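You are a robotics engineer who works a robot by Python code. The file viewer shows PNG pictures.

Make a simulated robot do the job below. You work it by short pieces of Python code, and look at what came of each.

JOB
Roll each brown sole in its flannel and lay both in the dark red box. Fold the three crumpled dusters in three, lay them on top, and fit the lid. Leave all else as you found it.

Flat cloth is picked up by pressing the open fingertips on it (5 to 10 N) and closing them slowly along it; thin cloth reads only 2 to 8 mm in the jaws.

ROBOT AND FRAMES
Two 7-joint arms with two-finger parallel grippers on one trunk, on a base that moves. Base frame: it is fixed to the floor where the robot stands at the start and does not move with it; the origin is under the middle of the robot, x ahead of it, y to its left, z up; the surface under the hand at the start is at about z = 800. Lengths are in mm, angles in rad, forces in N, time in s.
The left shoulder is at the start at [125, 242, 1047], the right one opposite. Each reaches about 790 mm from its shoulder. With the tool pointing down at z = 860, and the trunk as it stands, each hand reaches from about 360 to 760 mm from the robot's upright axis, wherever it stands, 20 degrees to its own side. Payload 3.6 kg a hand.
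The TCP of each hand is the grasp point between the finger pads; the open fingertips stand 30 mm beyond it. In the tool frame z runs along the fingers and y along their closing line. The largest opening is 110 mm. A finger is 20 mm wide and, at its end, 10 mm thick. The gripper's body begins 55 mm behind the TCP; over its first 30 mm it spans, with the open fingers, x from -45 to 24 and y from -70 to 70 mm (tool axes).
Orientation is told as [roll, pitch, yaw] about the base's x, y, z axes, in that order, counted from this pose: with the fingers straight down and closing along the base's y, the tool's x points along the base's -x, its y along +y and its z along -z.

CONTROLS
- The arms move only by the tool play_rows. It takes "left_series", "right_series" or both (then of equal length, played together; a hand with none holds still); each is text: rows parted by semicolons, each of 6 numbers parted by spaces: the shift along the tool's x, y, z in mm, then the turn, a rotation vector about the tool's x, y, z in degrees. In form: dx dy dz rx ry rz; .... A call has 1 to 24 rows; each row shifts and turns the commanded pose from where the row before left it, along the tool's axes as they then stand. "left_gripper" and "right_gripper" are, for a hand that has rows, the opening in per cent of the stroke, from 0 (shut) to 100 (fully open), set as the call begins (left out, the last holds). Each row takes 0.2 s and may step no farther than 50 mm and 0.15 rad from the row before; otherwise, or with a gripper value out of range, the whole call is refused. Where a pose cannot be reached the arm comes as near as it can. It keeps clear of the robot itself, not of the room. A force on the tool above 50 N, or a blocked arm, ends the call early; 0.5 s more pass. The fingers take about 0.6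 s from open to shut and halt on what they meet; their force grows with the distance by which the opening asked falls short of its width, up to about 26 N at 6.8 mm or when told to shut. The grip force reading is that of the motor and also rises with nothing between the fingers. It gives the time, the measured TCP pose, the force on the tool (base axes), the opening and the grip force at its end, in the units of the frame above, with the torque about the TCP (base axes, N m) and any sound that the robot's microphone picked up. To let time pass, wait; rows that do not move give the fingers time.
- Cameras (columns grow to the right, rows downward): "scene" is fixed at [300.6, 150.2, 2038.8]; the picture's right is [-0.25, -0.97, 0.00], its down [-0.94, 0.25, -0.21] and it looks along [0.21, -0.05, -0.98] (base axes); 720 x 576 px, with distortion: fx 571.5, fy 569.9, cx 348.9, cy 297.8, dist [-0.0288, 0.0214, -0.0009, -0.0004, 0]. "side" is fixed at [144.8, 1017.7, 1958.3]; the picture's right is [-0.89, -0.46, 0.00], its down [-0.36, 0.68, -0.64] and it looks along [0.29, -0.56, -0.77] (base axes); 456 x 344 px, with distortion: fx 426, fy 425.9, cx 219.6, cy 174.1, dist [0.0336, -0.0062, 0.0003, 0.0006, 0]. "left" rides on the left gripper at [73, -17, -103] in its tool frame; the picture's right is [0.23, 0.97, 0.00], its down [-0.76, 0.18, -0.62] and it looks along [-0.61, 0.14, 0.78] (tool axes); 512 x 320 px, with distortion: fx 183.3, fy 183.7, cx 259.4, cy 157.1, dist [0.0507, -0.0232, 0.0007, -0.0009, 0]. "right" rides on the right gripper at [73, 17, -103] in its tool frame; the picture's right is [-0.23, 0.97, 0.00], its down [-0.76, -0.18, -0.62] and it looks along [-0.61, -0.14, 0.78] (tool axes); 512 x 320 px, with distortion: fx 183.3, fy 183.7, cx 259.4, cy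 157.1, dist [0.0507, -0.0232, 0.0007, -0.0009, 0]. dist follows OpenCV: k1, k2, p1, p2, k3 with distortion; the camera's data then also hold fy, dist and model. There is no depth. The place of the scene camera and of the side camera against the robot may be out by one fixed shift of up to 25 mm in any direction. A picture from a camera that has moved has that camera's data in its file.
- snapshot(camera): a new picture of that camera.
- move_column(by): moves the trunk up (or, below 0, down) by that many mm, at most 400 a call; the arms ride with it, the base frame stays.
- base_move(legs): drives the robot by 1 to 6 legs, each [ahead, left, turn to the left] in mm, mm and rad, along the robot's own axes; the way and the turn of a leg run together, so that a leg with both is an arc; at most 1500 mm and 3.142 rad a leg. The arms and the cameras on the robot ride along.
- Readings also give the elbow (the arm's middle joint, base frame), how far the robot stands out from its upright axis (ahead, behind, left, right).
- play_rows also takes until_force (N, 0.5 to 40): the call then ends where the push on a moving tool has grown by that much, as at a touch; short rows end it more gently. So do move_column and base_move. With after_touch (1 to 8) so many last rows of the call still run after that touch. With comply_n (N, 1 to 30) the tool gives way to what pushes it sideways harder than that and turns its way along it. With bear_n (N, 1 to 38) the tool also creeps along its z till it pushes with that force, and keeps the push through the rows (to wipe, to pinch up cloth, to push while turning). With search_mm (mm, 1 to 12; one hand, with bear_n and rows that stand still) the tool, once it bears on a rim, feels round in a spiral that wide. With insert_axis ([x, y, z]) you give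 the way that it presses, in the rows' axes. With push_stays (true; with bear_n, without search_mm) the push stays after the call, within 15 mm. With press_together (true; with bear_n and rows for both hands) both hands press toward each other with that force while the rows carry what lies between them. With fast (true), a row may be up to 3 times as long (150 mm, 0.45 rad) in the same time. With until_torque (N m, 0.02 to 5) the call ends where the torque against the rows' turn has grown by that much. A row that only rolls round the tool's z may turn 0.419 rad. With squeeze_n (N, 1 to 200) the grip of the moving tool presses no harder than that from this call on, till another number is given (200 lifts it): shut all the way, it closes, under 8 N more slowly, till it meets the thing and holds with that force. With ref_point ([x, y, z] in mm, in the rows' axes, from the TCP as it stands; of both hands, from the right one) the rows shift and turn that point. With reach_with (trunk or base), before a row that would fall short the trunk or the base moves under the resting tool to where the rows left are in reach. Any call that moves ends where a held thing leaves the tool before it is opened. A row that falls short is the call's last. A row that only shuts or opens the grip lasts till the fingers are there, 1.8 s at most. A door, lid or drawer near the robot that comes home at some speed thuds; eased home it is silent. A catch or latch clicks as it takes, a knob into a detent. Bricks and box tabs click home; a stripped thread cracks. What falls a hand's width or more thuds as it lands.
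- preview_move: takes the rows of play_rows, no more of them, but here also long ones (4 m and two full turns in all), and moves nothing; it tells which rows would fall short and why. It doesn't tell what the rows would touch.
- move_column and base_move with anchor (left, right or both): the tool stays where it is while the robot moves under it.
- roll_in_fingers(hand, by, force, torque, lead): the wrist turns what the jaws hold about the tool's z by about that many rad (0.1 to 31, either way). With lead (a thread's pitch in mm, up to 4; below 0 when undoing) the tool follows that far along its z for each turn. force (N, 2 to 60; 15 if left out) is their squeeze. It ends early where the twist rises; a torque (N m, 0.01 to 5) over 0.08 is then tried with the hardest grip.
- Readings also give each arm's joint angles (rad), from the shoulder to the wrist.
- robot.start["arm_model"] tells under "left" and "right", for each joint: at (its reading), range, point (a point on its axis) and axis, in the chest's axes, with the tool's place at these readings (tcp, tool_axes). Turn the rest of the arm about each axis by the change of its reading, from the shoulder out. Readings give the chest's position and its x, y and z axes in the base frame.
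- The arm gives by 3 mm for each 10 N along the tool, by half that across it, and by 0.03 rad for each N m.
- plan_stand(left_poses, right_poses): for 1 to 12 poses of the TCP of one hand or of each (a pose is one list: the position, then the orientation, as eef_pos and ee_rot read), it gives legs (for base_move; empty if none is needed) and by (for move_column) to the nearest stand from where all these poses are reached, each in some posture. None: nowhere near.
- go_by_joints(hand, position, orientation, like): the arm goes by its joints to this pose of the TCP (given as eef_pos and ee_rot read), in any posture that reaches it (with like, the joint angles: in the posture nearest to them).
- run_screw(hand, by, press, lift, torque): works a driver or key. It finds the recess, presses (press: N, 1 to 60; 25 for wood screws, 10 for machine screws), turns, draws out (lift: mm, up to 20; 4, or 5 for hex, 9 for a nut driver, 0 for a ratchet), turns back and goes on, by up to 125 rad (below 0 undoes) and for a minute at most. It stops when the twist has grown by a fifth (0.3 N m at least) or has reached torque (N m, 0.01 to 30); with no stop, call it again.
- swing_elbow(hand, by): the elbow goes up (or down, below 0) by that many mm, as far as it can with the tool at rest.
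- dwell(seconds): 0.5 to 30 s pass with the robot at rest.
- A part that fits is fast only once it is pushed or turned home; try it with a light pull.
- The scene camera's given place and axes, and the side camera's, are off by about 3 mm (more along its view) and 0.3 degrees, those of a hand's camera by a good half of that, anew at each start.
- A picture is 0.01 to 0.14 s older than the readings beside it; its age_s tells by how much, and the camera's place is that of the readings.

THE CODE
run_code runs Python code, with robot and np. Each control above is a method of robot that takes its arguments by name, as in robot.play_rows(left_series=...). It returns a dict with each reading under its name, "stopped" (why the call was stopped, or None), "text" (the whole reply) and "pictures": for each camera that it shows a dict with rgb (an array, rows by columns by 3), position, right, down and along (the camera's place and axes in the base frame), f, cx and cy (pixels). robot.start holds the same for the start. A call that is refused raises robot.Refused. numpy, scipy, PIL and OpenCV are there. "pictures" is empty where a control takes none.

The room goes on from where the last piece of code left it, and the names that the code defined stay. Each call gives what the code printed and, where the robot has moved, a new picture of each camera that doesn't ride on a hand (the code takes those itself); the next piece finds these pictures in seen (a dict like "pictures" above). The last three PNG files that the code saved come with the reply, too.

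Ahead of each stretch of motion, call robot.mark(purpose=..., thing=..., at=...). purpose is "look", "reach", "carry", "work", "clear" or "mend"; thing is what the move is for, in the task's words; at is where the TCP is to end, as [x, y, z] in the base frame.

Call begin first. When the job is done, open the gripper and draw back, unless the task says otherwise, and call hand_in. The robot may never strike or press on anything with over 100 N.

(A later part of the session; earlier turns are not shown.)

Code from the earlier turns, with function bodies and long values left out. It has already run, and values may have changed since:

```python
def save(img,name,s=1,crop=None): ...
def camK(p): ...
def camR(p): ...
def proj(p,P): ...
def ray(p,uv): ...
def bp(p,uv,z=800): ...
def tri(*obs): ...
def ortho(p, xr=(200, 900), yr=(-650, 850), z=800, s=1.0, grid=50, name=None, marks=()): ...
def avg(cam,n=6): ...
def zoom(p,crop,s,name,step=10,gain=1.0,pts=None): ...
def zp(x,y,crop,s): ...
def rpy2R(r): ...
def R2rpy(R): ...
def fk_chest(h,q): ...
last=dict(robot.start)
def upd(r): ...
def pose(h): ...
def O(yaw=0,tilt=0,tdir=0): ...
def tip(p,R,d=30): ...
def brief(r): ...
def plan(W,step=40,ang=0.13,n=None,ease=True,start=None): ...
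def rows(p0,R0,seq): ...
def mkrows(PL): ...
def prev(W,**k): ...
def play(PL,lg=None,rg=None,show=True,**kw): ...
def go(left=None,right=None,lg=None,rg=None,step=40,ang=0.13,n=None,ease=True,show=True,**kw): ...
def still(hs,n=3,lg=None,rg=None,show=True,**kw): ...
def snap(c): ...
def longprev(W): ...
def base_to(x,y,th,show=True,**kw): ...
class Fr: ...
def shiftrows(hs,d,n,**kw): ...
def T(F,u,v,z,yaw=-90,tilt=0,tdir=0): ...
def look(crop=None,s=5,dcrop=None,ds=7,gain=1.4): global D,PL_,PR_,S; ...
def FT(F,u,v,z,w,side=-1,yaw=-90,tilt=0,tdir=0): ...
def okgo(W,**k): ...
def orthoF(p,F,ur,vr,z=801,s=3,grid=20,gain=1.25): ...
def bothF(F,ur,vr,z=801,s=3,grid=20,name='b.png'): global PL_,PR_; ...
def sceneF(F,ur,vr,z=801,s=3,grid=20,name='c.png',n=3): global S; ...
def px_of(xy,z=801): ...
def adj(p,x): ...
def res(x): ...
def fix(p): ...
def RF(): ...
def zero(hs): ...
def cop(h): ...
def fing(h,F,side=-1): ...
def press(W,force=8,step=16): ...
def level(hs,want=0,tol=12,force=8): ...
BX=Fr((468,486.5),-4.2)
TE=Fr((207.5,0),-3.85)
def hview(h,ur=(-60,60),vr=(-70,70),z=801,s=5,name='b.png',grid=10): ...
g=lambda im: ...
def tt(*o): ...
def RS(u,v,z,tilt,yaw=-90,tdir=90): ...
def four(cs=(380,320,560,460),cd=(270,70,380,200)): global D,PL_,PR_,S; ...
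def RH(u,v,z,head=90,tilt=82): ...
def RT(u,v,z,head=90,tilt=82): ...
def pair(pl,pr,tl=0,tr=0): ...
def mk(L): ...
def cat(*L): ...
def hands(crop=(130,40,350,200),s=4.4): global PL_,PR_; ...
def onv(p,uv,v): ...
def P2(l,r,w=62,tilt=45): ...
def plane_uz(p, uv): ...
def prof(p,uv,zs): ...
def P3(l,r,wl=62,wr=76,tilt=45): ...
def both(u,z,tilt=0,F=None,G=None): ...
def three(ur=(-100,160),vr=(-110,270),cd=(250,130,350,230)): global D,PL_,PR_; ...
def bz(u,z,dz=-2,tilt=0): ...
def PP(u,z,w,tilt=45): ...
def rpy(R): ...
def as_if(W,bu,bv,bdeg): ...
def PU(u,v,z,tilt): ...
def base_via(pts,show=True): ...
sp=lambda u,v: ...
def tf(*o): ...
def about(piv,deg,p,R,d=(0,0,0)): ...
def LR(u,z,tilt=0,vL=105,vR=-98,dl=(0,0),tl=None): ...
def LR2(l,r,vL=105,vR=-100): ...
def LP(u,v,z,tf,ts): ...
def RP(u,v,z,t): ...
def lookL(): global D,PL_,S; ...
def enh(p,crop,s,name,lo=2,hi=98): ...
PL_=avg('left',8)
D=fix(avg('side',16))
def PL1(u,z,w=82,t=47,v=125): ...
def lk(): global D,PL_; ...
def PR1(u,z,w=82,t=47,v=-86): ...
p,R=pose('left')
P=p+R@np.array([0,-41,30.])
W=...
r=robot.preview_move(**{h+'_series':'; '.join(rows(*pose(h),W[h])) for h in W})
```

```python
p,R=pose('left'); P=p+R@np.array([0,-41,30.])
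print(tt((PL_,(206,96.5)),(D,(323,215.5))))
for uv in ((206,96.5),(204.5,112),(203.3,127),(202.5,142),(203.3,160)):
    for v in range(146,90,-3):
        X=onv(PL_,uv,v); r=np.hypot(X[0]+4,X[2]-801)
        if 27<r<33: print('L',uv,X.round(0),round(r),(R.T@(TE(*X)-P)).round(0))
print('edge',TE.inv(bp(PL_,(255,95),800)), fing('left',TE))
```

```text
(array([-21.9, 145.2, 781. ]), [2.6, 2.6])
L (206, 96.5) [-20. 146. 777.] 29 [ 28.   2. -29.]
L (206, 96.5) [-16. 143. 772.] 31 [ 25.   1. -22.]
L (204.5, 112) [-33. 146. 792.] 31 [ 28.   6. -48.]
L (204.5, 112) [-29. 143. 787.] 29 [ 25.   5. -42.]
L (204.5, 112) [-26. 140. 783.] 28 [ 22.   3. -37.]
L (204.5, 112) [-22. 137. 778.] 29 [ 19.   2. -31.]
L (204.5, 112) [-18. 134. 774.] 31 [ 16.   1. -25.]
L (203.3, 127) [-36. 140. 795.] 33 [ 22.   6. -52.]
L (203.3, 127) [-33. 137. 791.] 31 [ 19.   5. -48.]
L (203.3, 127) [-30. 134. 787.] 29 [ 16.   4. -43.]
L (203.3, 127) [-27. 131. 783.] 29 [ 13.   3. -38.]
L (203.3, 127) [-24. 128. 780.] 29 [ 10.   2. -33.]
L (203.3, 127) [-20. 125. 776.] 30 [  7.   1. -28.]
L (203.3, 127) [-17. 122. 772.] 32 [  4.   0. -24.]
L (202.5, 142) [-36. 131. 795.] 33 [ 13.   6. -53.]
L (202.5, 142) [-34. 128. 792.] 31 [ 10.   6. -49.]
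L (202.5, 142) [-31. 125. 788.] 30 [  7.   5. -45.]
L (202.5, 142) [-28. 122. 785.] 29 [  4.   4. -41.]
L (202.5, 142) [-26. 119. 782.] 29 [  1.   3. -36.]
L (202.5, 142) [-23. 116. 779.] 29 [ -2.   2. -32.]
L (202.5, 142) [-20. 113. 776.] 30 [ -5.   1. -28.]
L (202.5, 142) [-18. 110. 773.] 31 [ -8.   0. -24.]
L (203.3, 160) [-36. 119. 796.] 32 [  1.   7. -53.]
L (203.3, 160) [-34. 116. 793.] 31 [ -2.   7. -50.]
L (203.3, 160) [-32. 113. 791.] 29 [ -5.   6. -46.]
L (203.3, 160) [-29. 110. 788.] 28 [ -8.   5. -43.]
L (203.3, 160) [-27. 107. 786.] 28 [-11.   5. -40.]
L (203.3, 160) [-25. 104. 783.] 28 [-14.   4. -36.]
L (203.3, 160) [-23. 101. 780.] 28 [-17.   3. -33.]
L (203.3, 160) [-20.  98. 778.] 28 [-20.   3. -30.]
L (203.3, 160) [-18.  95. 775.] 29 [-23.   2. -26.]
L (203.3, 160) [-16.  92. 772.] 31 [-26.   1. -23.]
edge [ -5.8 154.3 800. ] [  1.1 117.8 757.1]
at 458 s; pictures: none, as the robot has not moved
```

```python
W={'left':[PL1(1,761,t=52,v=118),PL1(-4,765,t=52,v=118),PL1(-9,773,t=51,v=118),PL1(-11,782,t=50,v=118),PL1(-10.5,790,t=48,v=118),PL1(-9.5,796,t=47,v=118)]}
robot.mark(purpose='reach',thing='purple duster, folded edge',at=[float(x) for x in W['left'][-1][0]])
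r=robot.preview_move(**{h+'_series':'; '.join(rows(*pose(h),W[h])) for h in W}); print(r['text'])
if 'every row' in r['text']:
    play(W); lk()
```

```text
every row is in reach
t=460.2 stopped=None
 l p=[211.9, 118.1, 846.8] rpy=[47.1, 0.0, -94.0] F=[0.4, -0.4, -0.1] w=82.2 g=0.0 q=[1.71, 0.71, -1.72, 2.45, 1.17, -2.03, 0.85]
 r p=[199.7, -86.0, 850.2] rpy=[45.1, -0.2, -94.1] F=[0.1, 2.4, 1.3] w=81.8 g=0.1 q=[2.48, 0.08, -2.35, 2.3, -2.67, 1.36, 0.5]
at 460 s; pictures: scene, side, a.png, c.png
```

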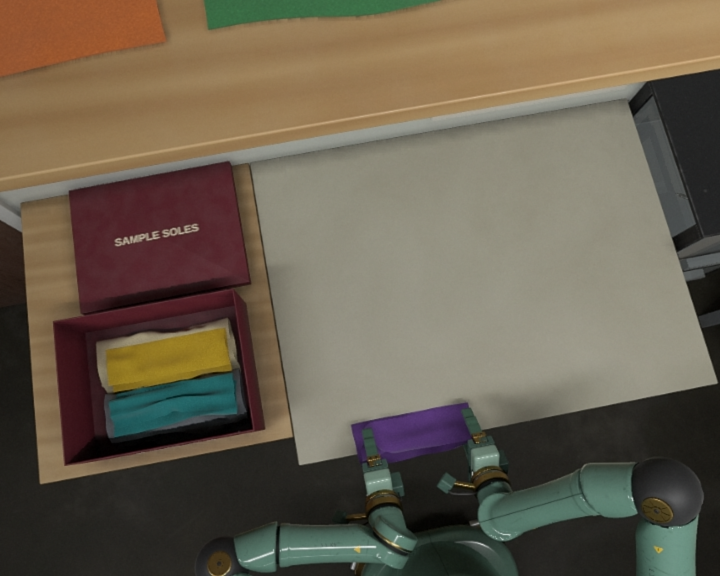

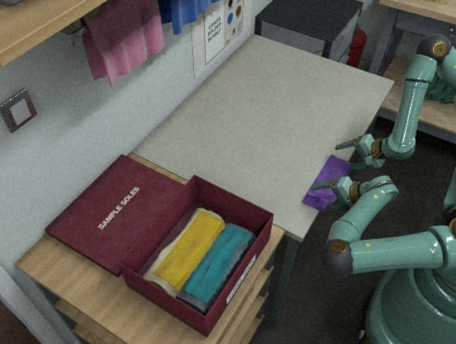

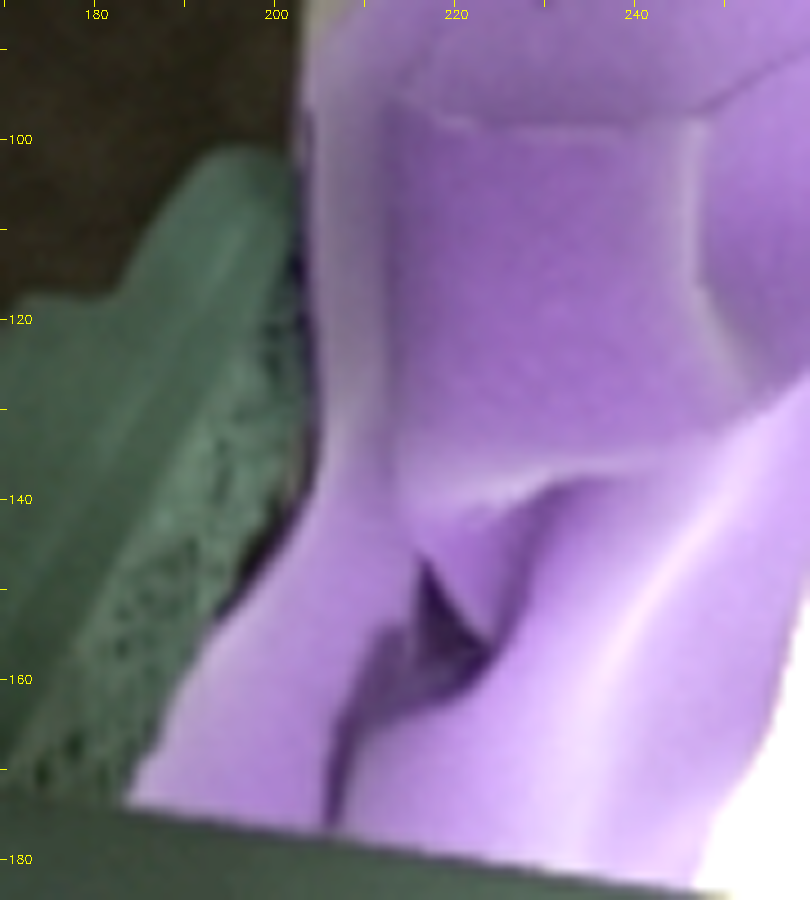

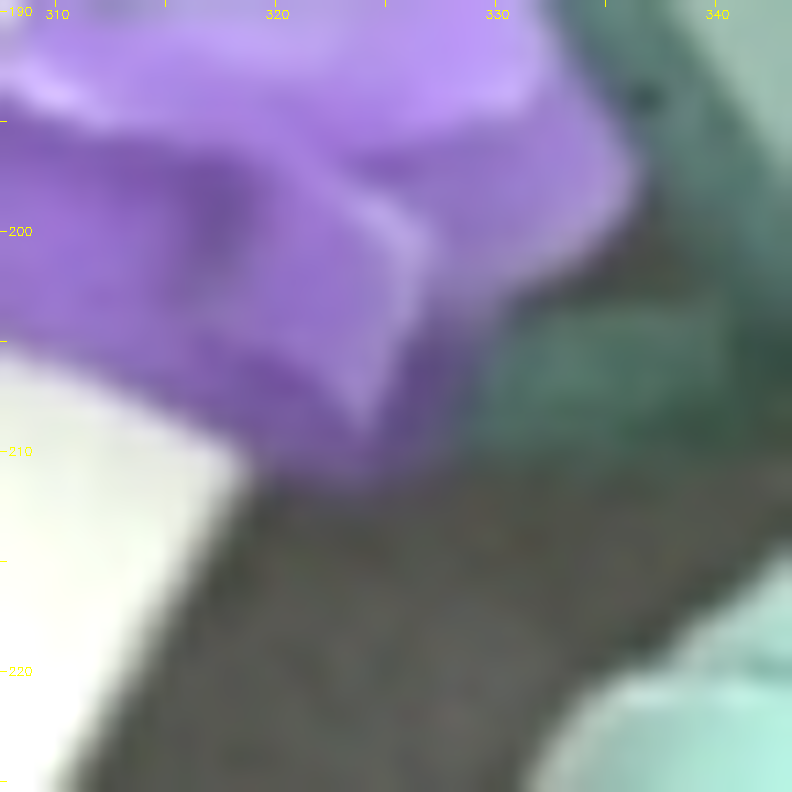

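```python
GV={'left':118,'right':-86}
fin=both(0.5,807,44)
robot.mark(purpose='reach',thing='purple duster, folded edge',at=[float(x) for x in fin['left'][0]])
a={'left':PL1(-8,799,w=56,t=46,v=118),'right':PR1(-8,800,w=56,t=45)}
play({h:[a[h]]*2 for h in a},lg=56,rg=56,squeeze_n=200,show=False)
play({h:[fin[h]]*4 for h in fin},lg=0,rg=0)
hands((200,70,320,180),7)
```

```text
t=461.7 stopped=None
 l p=[194.7, 119.5, 828.9] rpy=[43.9, 0.0, -93.6] F=[0.5, -0.8, 0.3] w=3.2 g=5.0 q=[1.68, 0.7, -1.74, 2.46, 1.2, -2.06, 0.9]
 r p=[181.7, -84.3, 828.2] rpy=[43.5, 0.1, -93.6] F=[-0.1, 2.5, 1.3] w=2.5 g=26.2 q=[2.43, 0.05, -2.37, 2.33, -2.72, 1.4, 0.55]
at 462 s; pictures: scene, side, a.png, b.png
```

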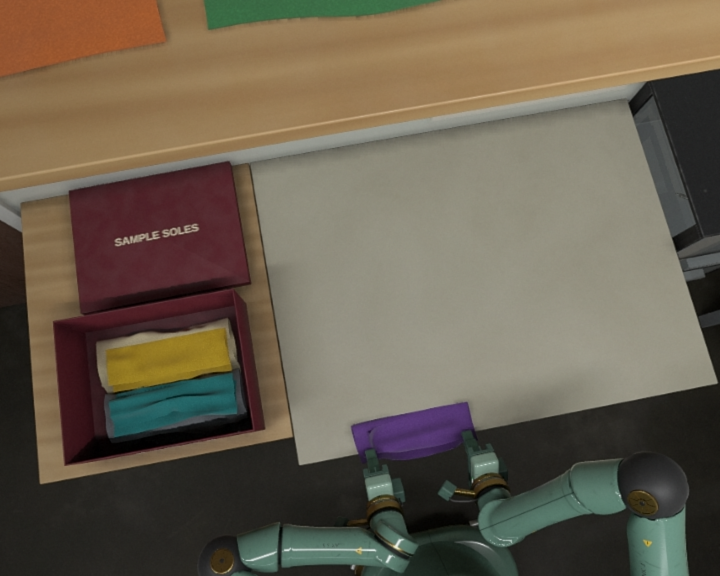

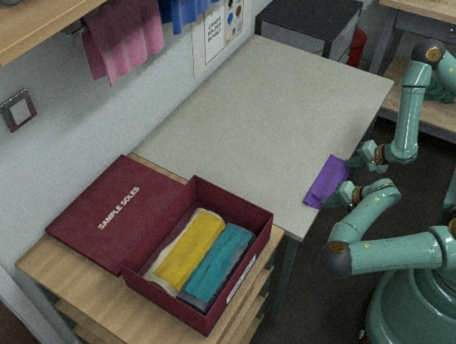

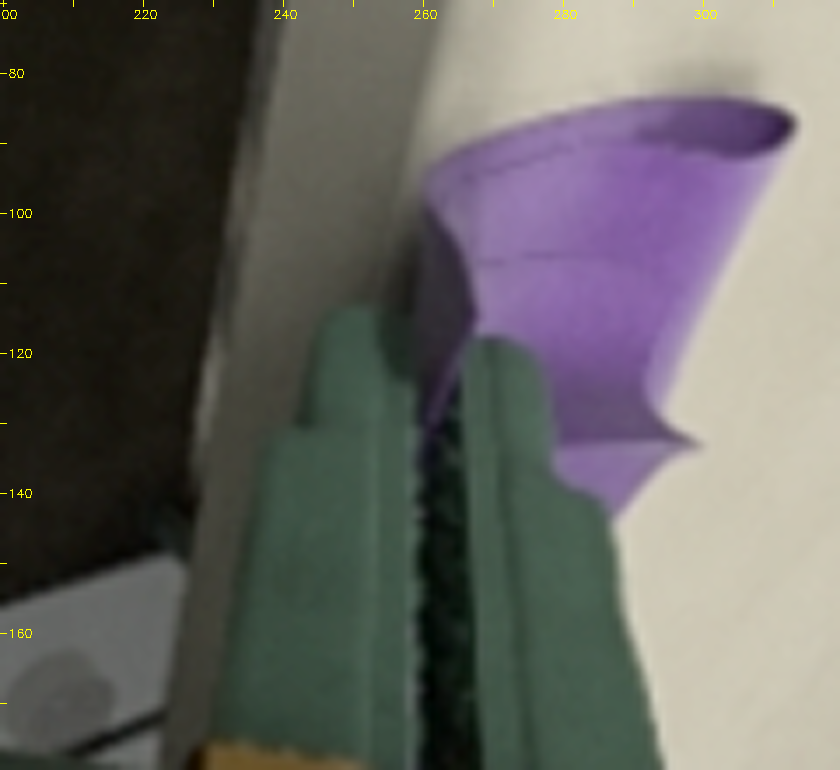

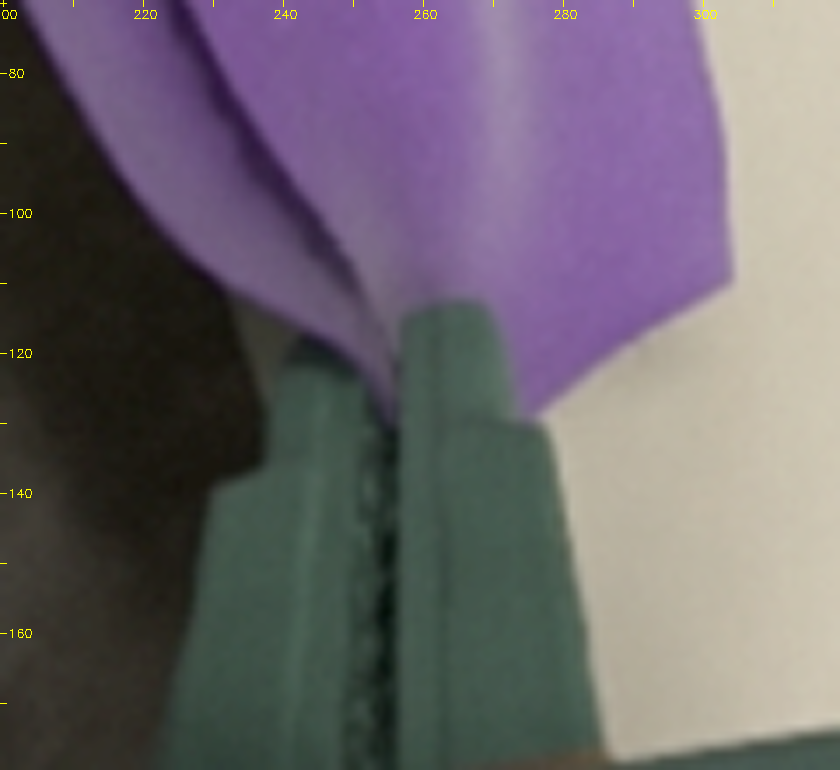

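```python
W=cat(both(2,809,44),both(9,830,39),both(28,866,26),both(45,935,14))
robot.mark(purpose='carry',thing='purple duster',at=[float(x) for x in W['left'][-1][0]])
okgo(W,step=14,ang=0.1,lg=0,rg=0)
four(cs=(330,370,520,480),cd=(290,120,380,220))
```

```text
12 rows: every row is in reach
t=464.5 stopped=None
 l p=[253.8, 114.2, 963.6] rpy=[14.0, -0.1, -94.0] F=[0.1, -0.3, -0.2] w=3.0 g=4.9 q=[2.08, 0.64, -1.5, 1.93, 2.22, -2.0, 0.38]
 r p=[238.8, -87.9, 964.3] rpy=[14.1, 0.1, -93.7] F=[-0.3, 1.3, 0.6] w=2.5 g=26.2 q=[2.6, 0.31, -2.12, 1.83, -1.54, 1.31, -0.65]
at 465 s; pictures: scene, side, a.png, b.png, c.png
```

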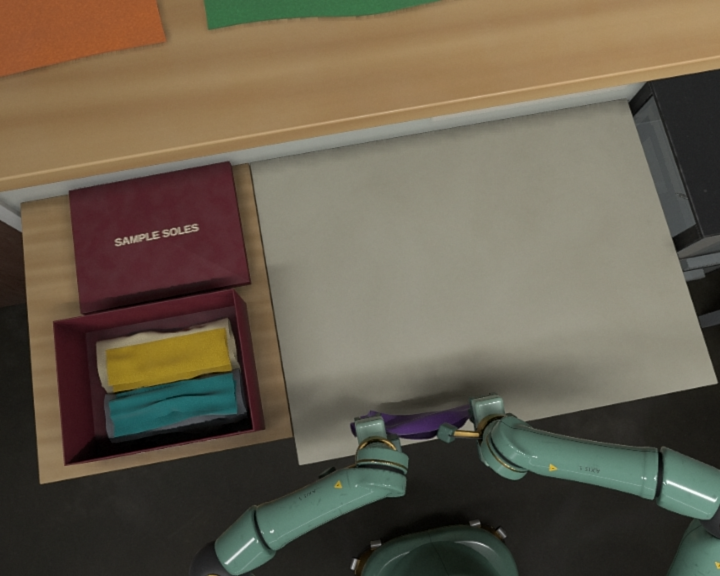

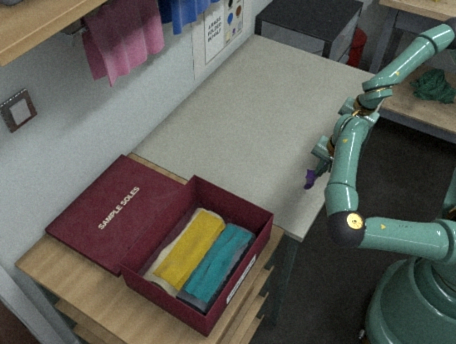

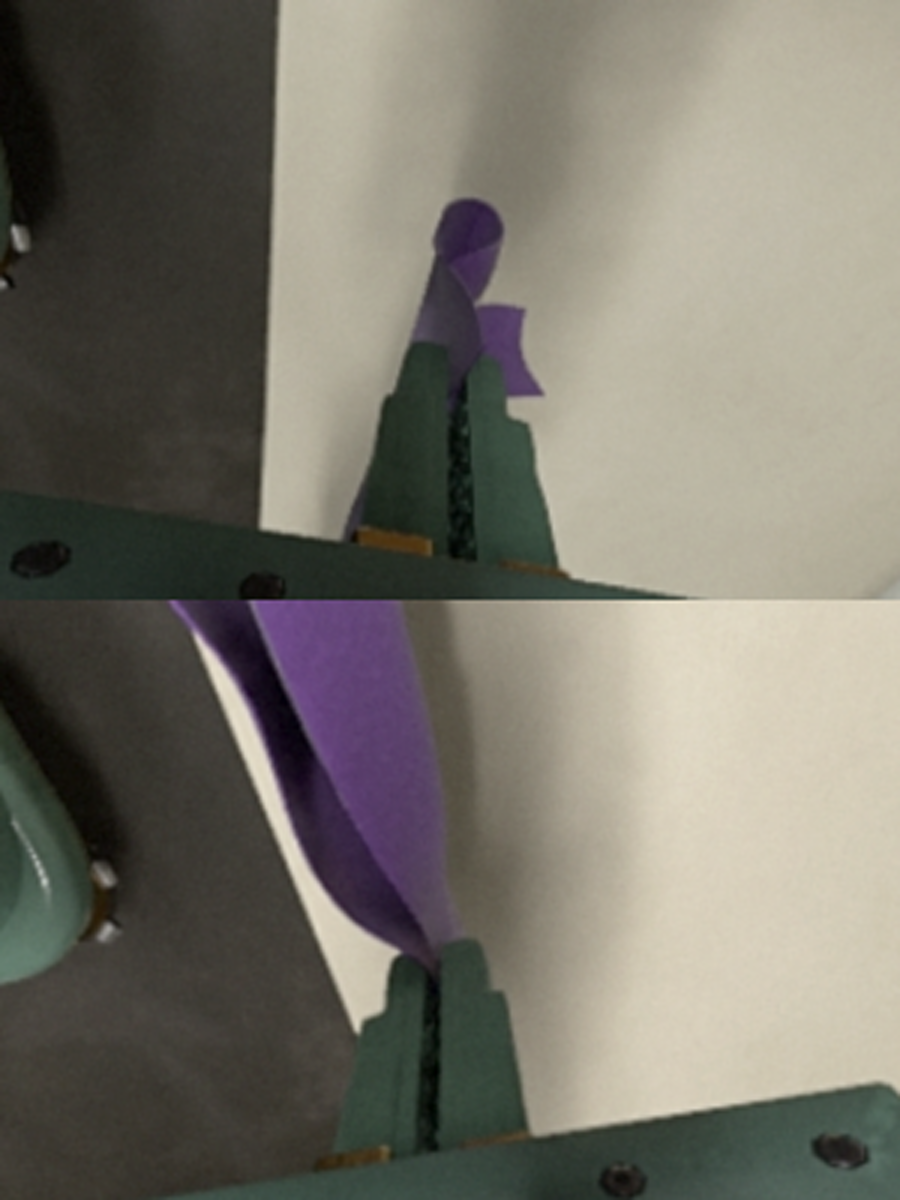

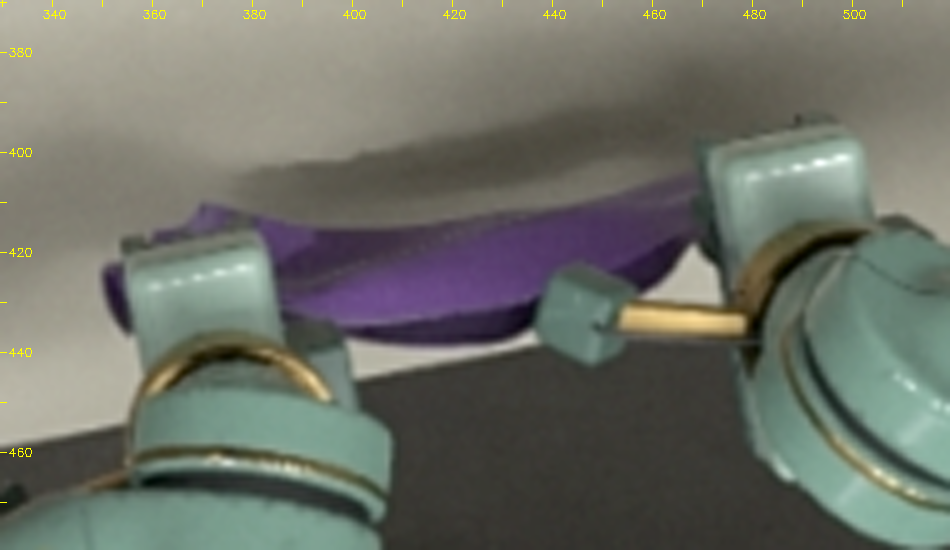

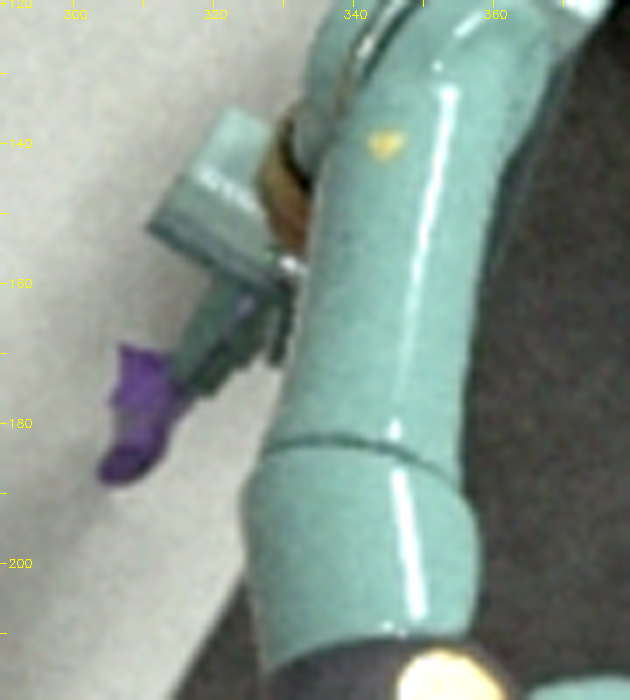

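```python
sceneF(BX,(-170,170),(-210,210),845,2.4,20,'b.png',n=6)
D=fix(avg('side',8)); zoom(D,(135,190,275,320),6.5,'c.png',gain=1.3)
print(last['robot x, y, heading'],BX(-545,-50,0),np.radians(BX.deg))
```

```text
[-289.6, 11.7, -0.066] [-79.19829994 476.54909357   0.        ] -0.07330382858376185
at 465 s; pictures: b.png, c.png
```

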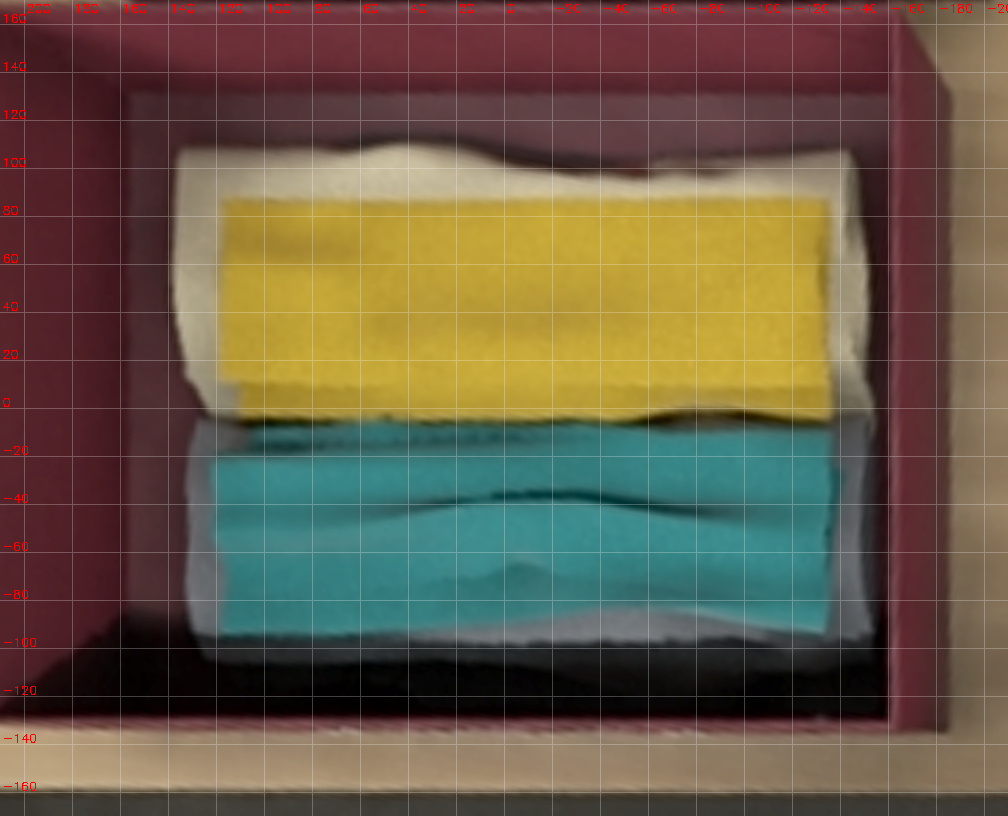

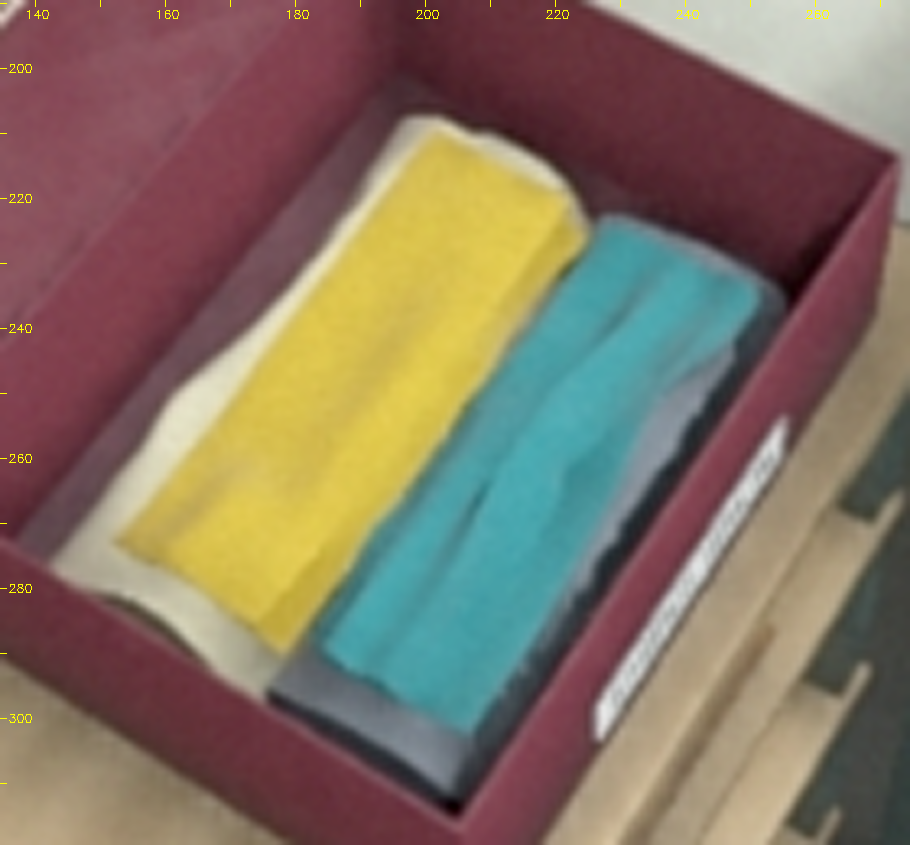

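```python
robot.mark(purpose='carry',thing='purple duster',at=[float(x) for x in BX(90,95,1065)])
play({'left':[pose('left')]},lg=0,squeeze_n=200)
GV={'left':122,'right':-85}
W=cat(both(70,990,9),both(125,1036,4))
okgo(W,step=26,ang=0.1)
b=BX(-545,-50,0)
base_via([(-200,300,-0.07),(b[0],b[1],np.radians(BX.deg))])
for h in GV: p,R=pose(h); print(h,BX.inv(p+R[:,2]*30))
four(cs=(90,300,290,460),cd=(150,150,300,300))
```

```text
t=465.1 stopped=None
 l p=[253.5, 114.0, 963.4] rpy=[14.0, -0.1, -94.0] F=[0.2, -0.3, -0.2] w=3.0 g=4.7 q=[2.08, 0.64, -1.5, 1.93, 2.22, -2.0, 0.38]
 r p=[238.5, -88.2, 964.2] rpy=[14.2, 0.1, -93.7] F=[-0.4, 1.3, 0.7] w=2.5 g=25.5 q=[2.6, 0.31, -2.12, 1.83, -1.54, 1.31, -0.64]
7 rows: every row is in reach
t=467.0 stopped=None
 l p=[337.9, 113.0, 1065.8] rpy=[3.9, 0.1, -93.8] F=[0.2, -0.7, -0.4] w=3.0 g=4.5 q=[2.26, 0.37, -1.54, 1.17, 2.64, -2.3, 0.11]
 r p=[325.1, -93.4, 1065.8] rpy=[4.1, -0.1, -93.7] F=[-0.3, 1.2, 0.6] w=2.5 g=26.7 q=[2.55, 0.08, -2.15, 1.02, -1.37, 1.84, -1.43]
t=471.3 stopped=None
 l p=[548.7, 565.4, 1066.6] rpy=[4.0, 0.1, -94.3] F=[0.2, -0.4, 0.1] w=3.0 g=4.4 q=[2.26, 0.37, -1.54, 1.17, 2.64, -2.3, 0.11]
 r p=[534.0, 358.7, 1066.5] rpy=[4.2, -0.1, -94.3] F=[-0.4, 1.0, 0.7] w=2.5 g=25.9 q=[2.56, 0.08, -2.15, 1.02, -1.37, 1.84, -1.42]
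 base [-79.2, 474.9, -0.08] [-317.9  454.6    0. ]
left [  76.8   84.7 1036.7]
right [  77.4 -122.7 1036.6]
at 472 s; pictures: scene, side, a.png, b.png, c.png
```

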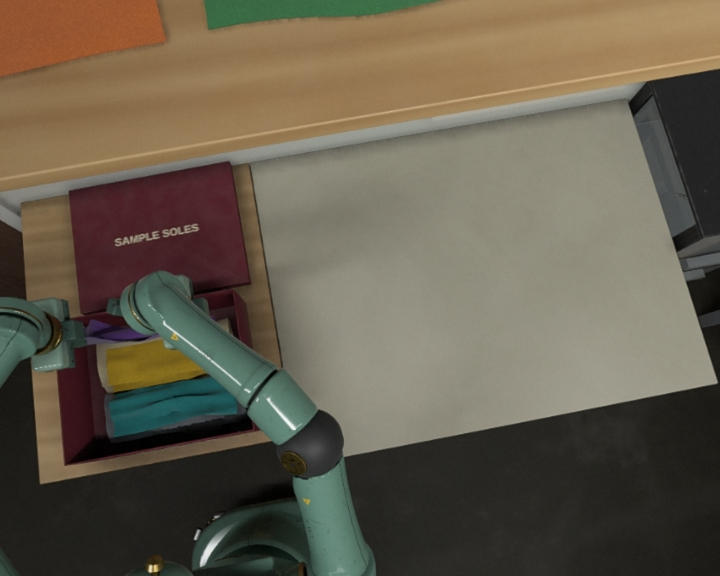

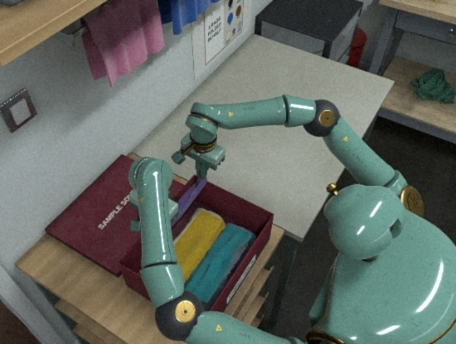

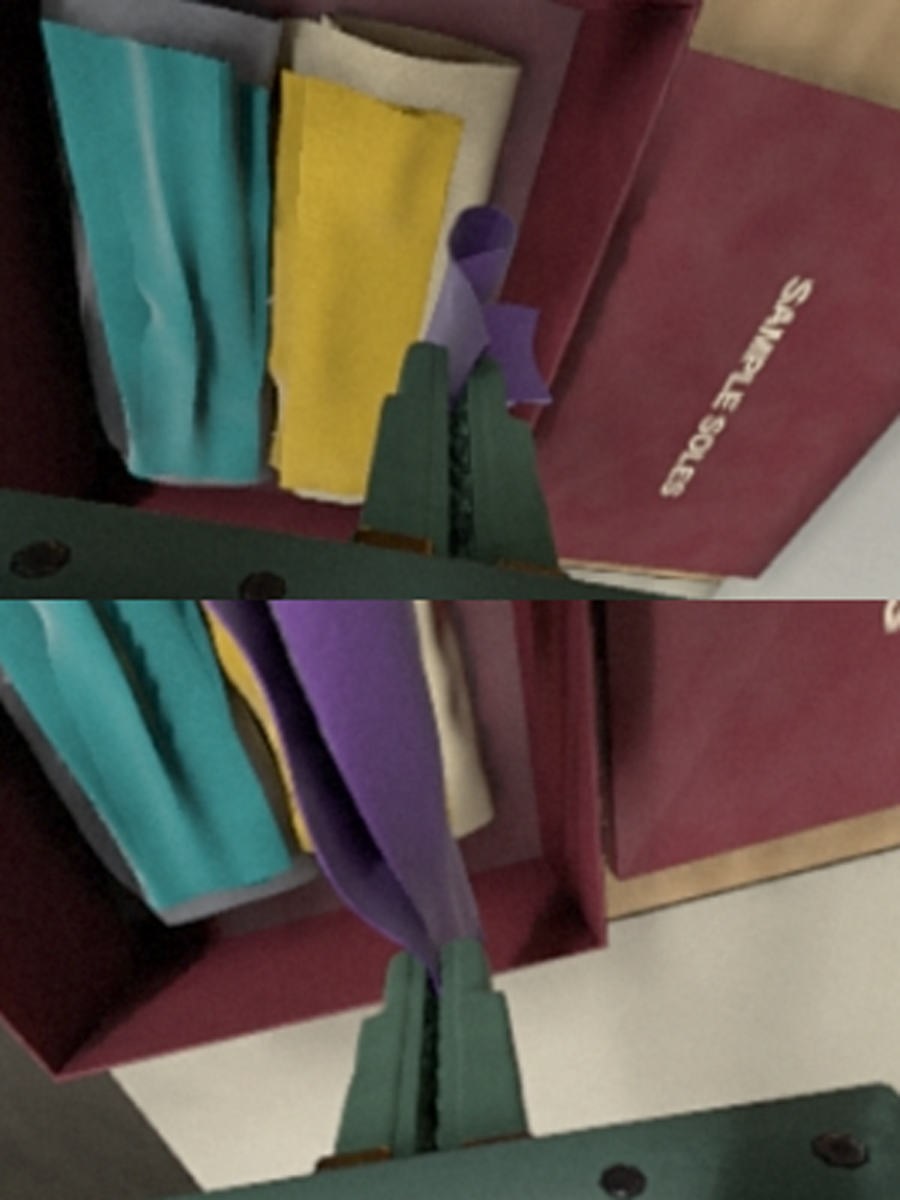

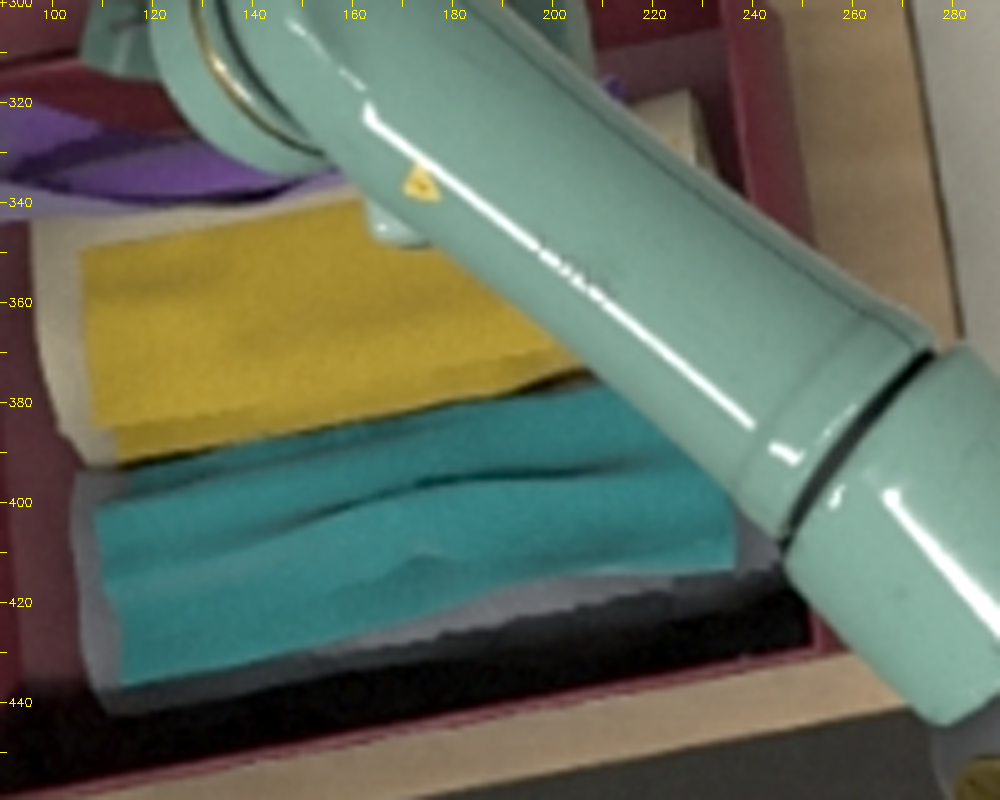

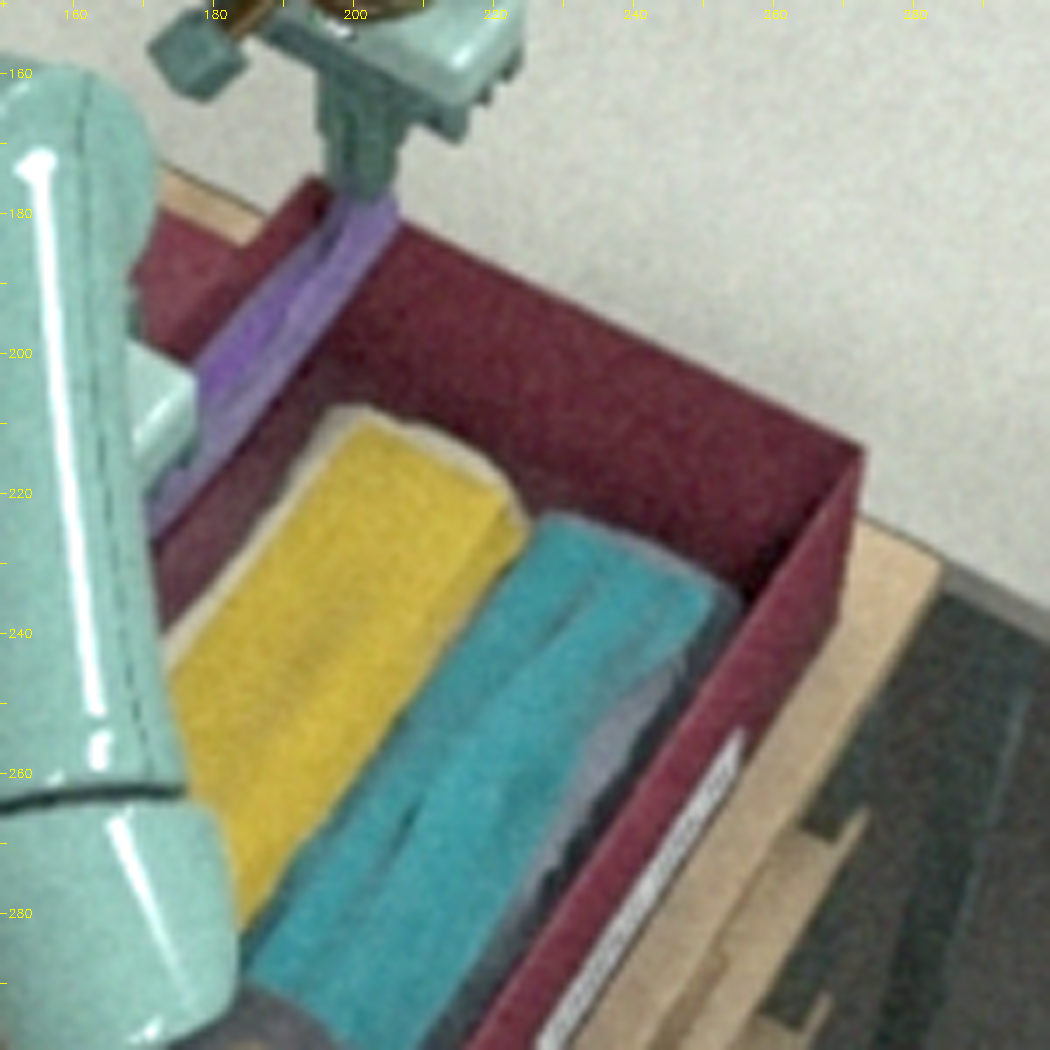

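```python
PLb2,PRb2=avg('left',4),avg('right',4)
GB={'left':95,'right':-113}
def bb(u,z,t=0,G=None): return both(u,z,t,F=BX,G=G or GB)
W=cat(bb(82,985,3),bb(83,935,3),bb(80,914,5),bb(66,893,8),bb(45,873,11),bb(24,860,12))
robot.mark(purpose='carry',thing='purple duster',at=[float(x) for x in W['left'][-1][0]])
okgo(W,step=15,ang=0.1)
four(cs=(90,300,290,460),cd=(150,170,300,320))
```

```text
15 rows: every row is in reach
t=475.9 stopped=None
 l p=[493.9, 580.6, 888.6] rpy=[12.1, -0.2, -94.3] F=[0.1, -1.5, 0.2] w=3.0 g=4.1 q=[1.88, 0.66, -1.51, 1.85, 2.01, -1.89, 0.23]
 r p=[477.7, 373.4, 889.0] rpy=[11.8, 0.0, -94.1] F=[0.2, 2.4, 0.9] w=2.5 g=26.3 q=[2.4, 0.24, -2.17, 1.7, -1.61, 1.22, -0.62]
at 476 s; pictures: scene, side, a.png, b.png, c.png
```

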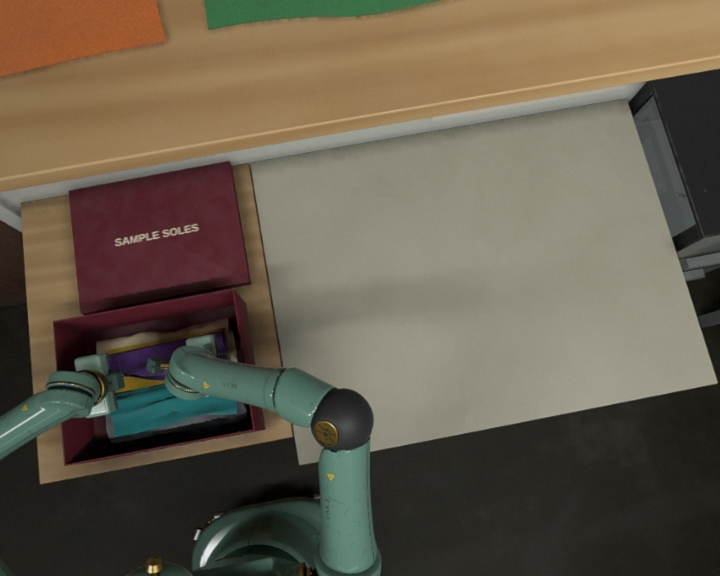

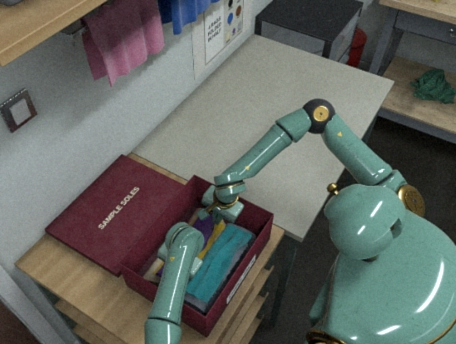

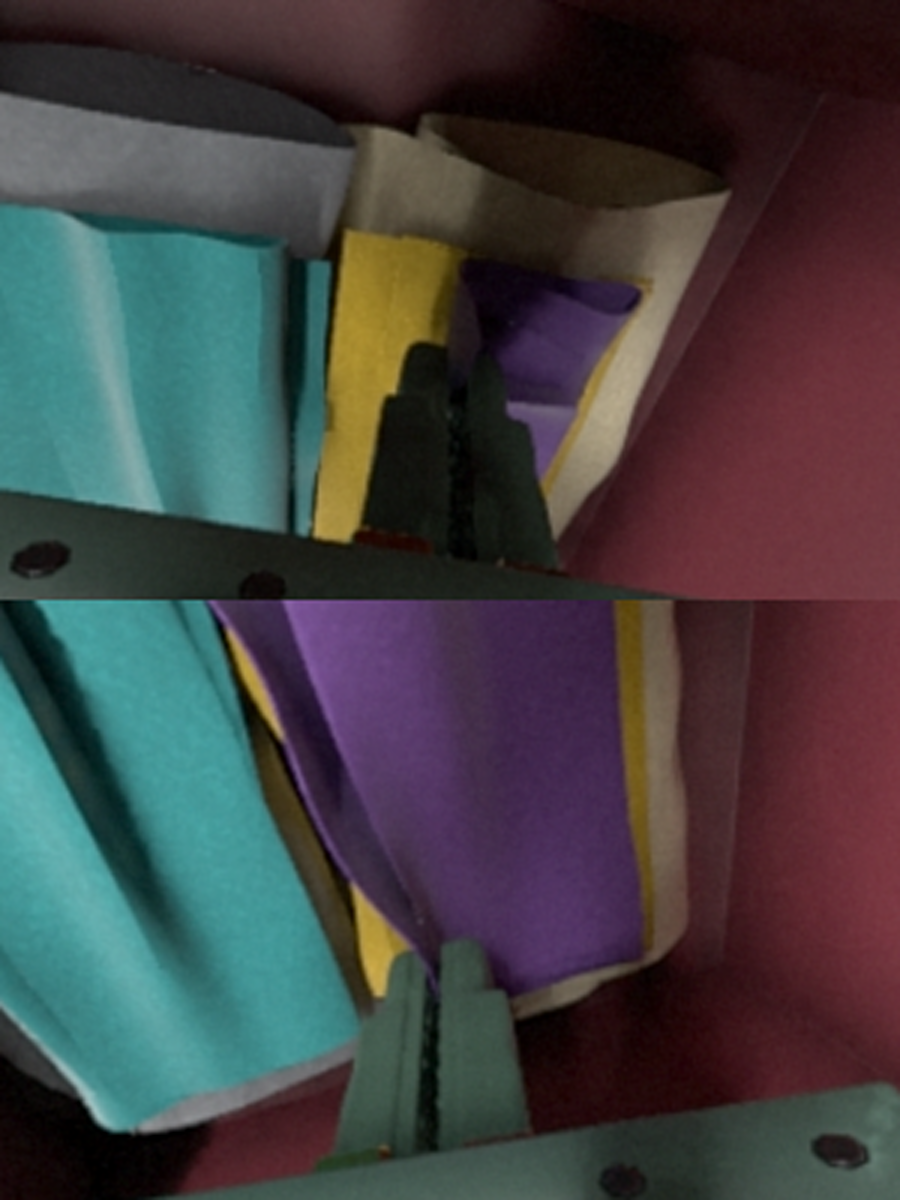

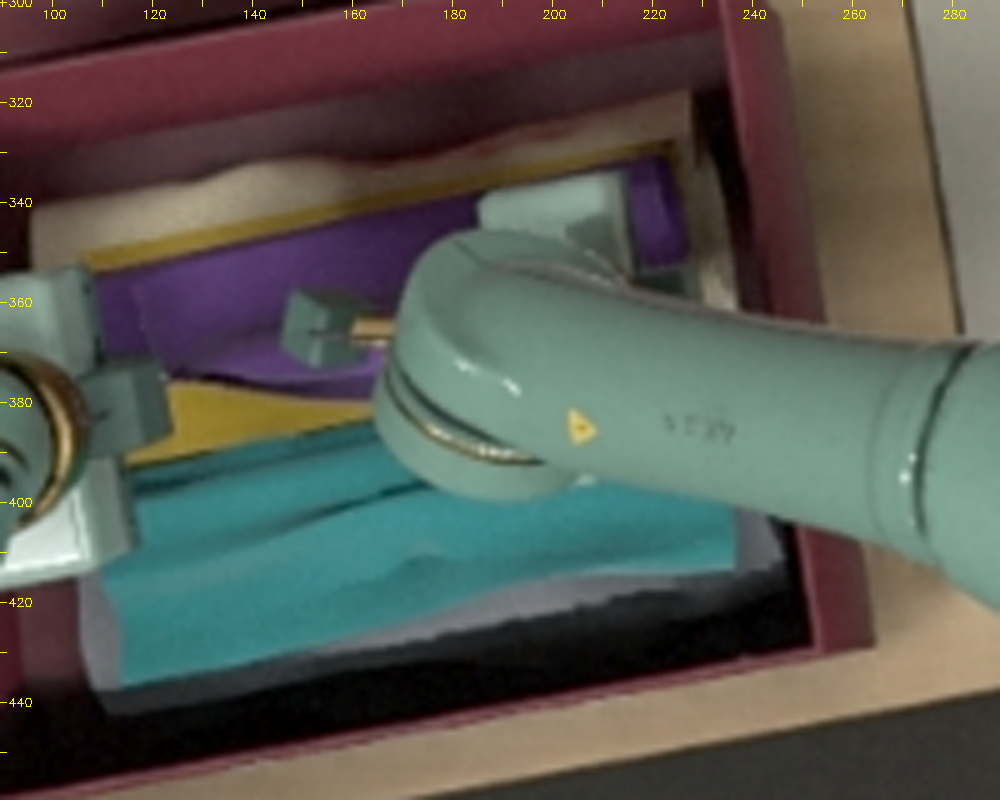

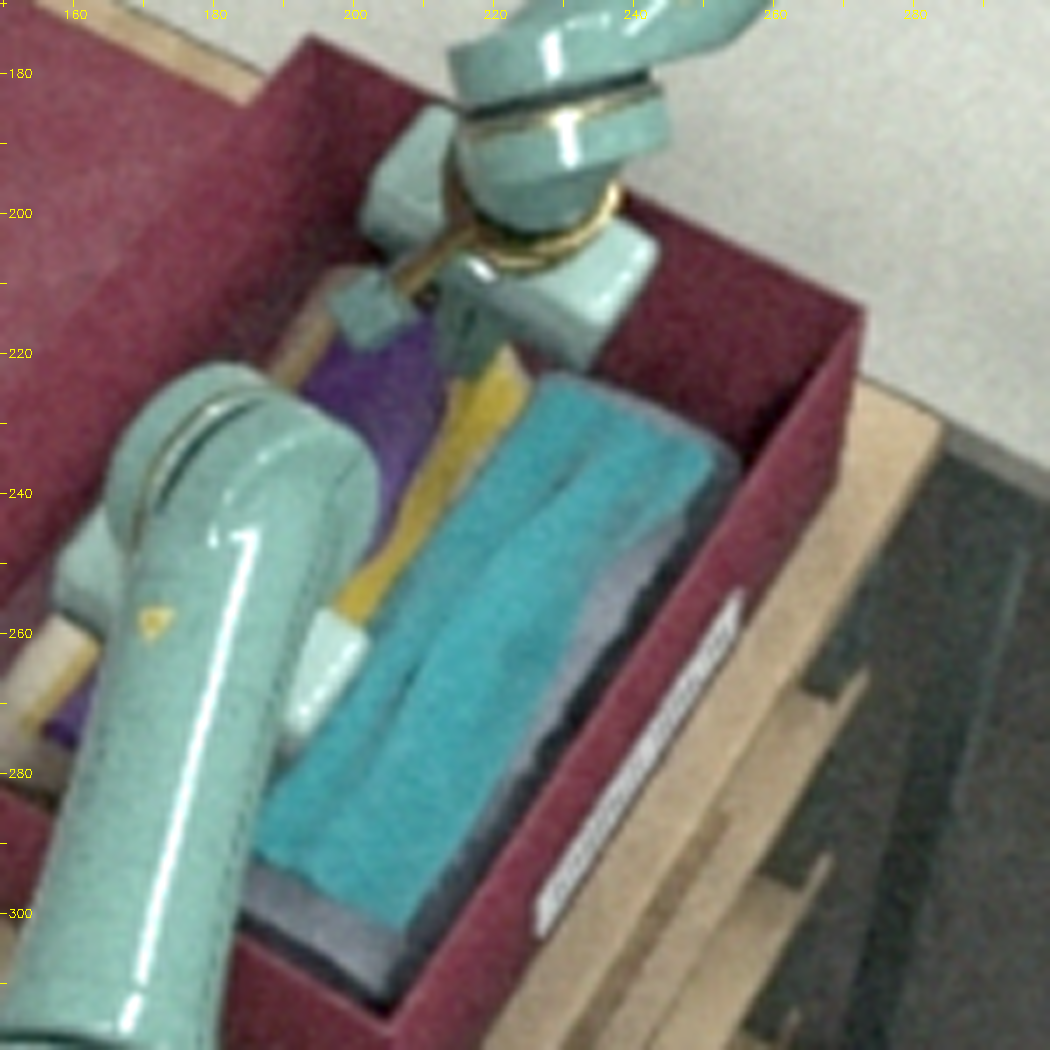

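```python
W=cat(bb(21,859,12),bb(14,858,12),bb(5,859,12),bb(-4,862,11),bb(-11,872,9),bb(-16,890,6))
W['left']+= [T(BX,-10,103,920,tilt=4),T(BX,0,112,955,tilt=2),T(BX,8,120,985,tilt=0)]
W['right']+=[T(BX,-24,-100,905,tilt=1),T(BX,-32,-82,912,tilt=5,tdir=180),T(BX,-38,-64,910,tilt=10,tdir=180)]
robot.mark(purpose='clear',thing='purple duster',at=[float(x) for x in W['left'][-1][0]])
r=robot.preview_move(**{h+'_series':'; '.join(rows(*pose(h),W[h])) for h in W}); print(r['text'])
if 'every row' in r['text']:
    play(W,lg=28,rg=28)
    four(cs=(90,300,290,460),cd=(150,170,300,320))
```

```text
every row is in reach
t=478.2 stopped=None
 l p=[484.2, 605.4, 1016.1] rpy=[-0.1, -0.1, -94.1] F=[0.1, -0.1, -0.4] w=28.0 g=0.1 q=[2.23, 0.62, -1.58, 1.61, 2.65, -2.19, 0.22]
 r p=[429.5, 425.1, 939.3] rpy=[-9.8, 0.0, -94.2] F=[-0.3, 0.4, 0.2] w=28.5 g=0.1 q=[2.4, 0.12, -2.05, 1.47, -1.3, 1.62, -0.96]
at 478 s; pictures: scene, side, a.png, b.png, c.png
```

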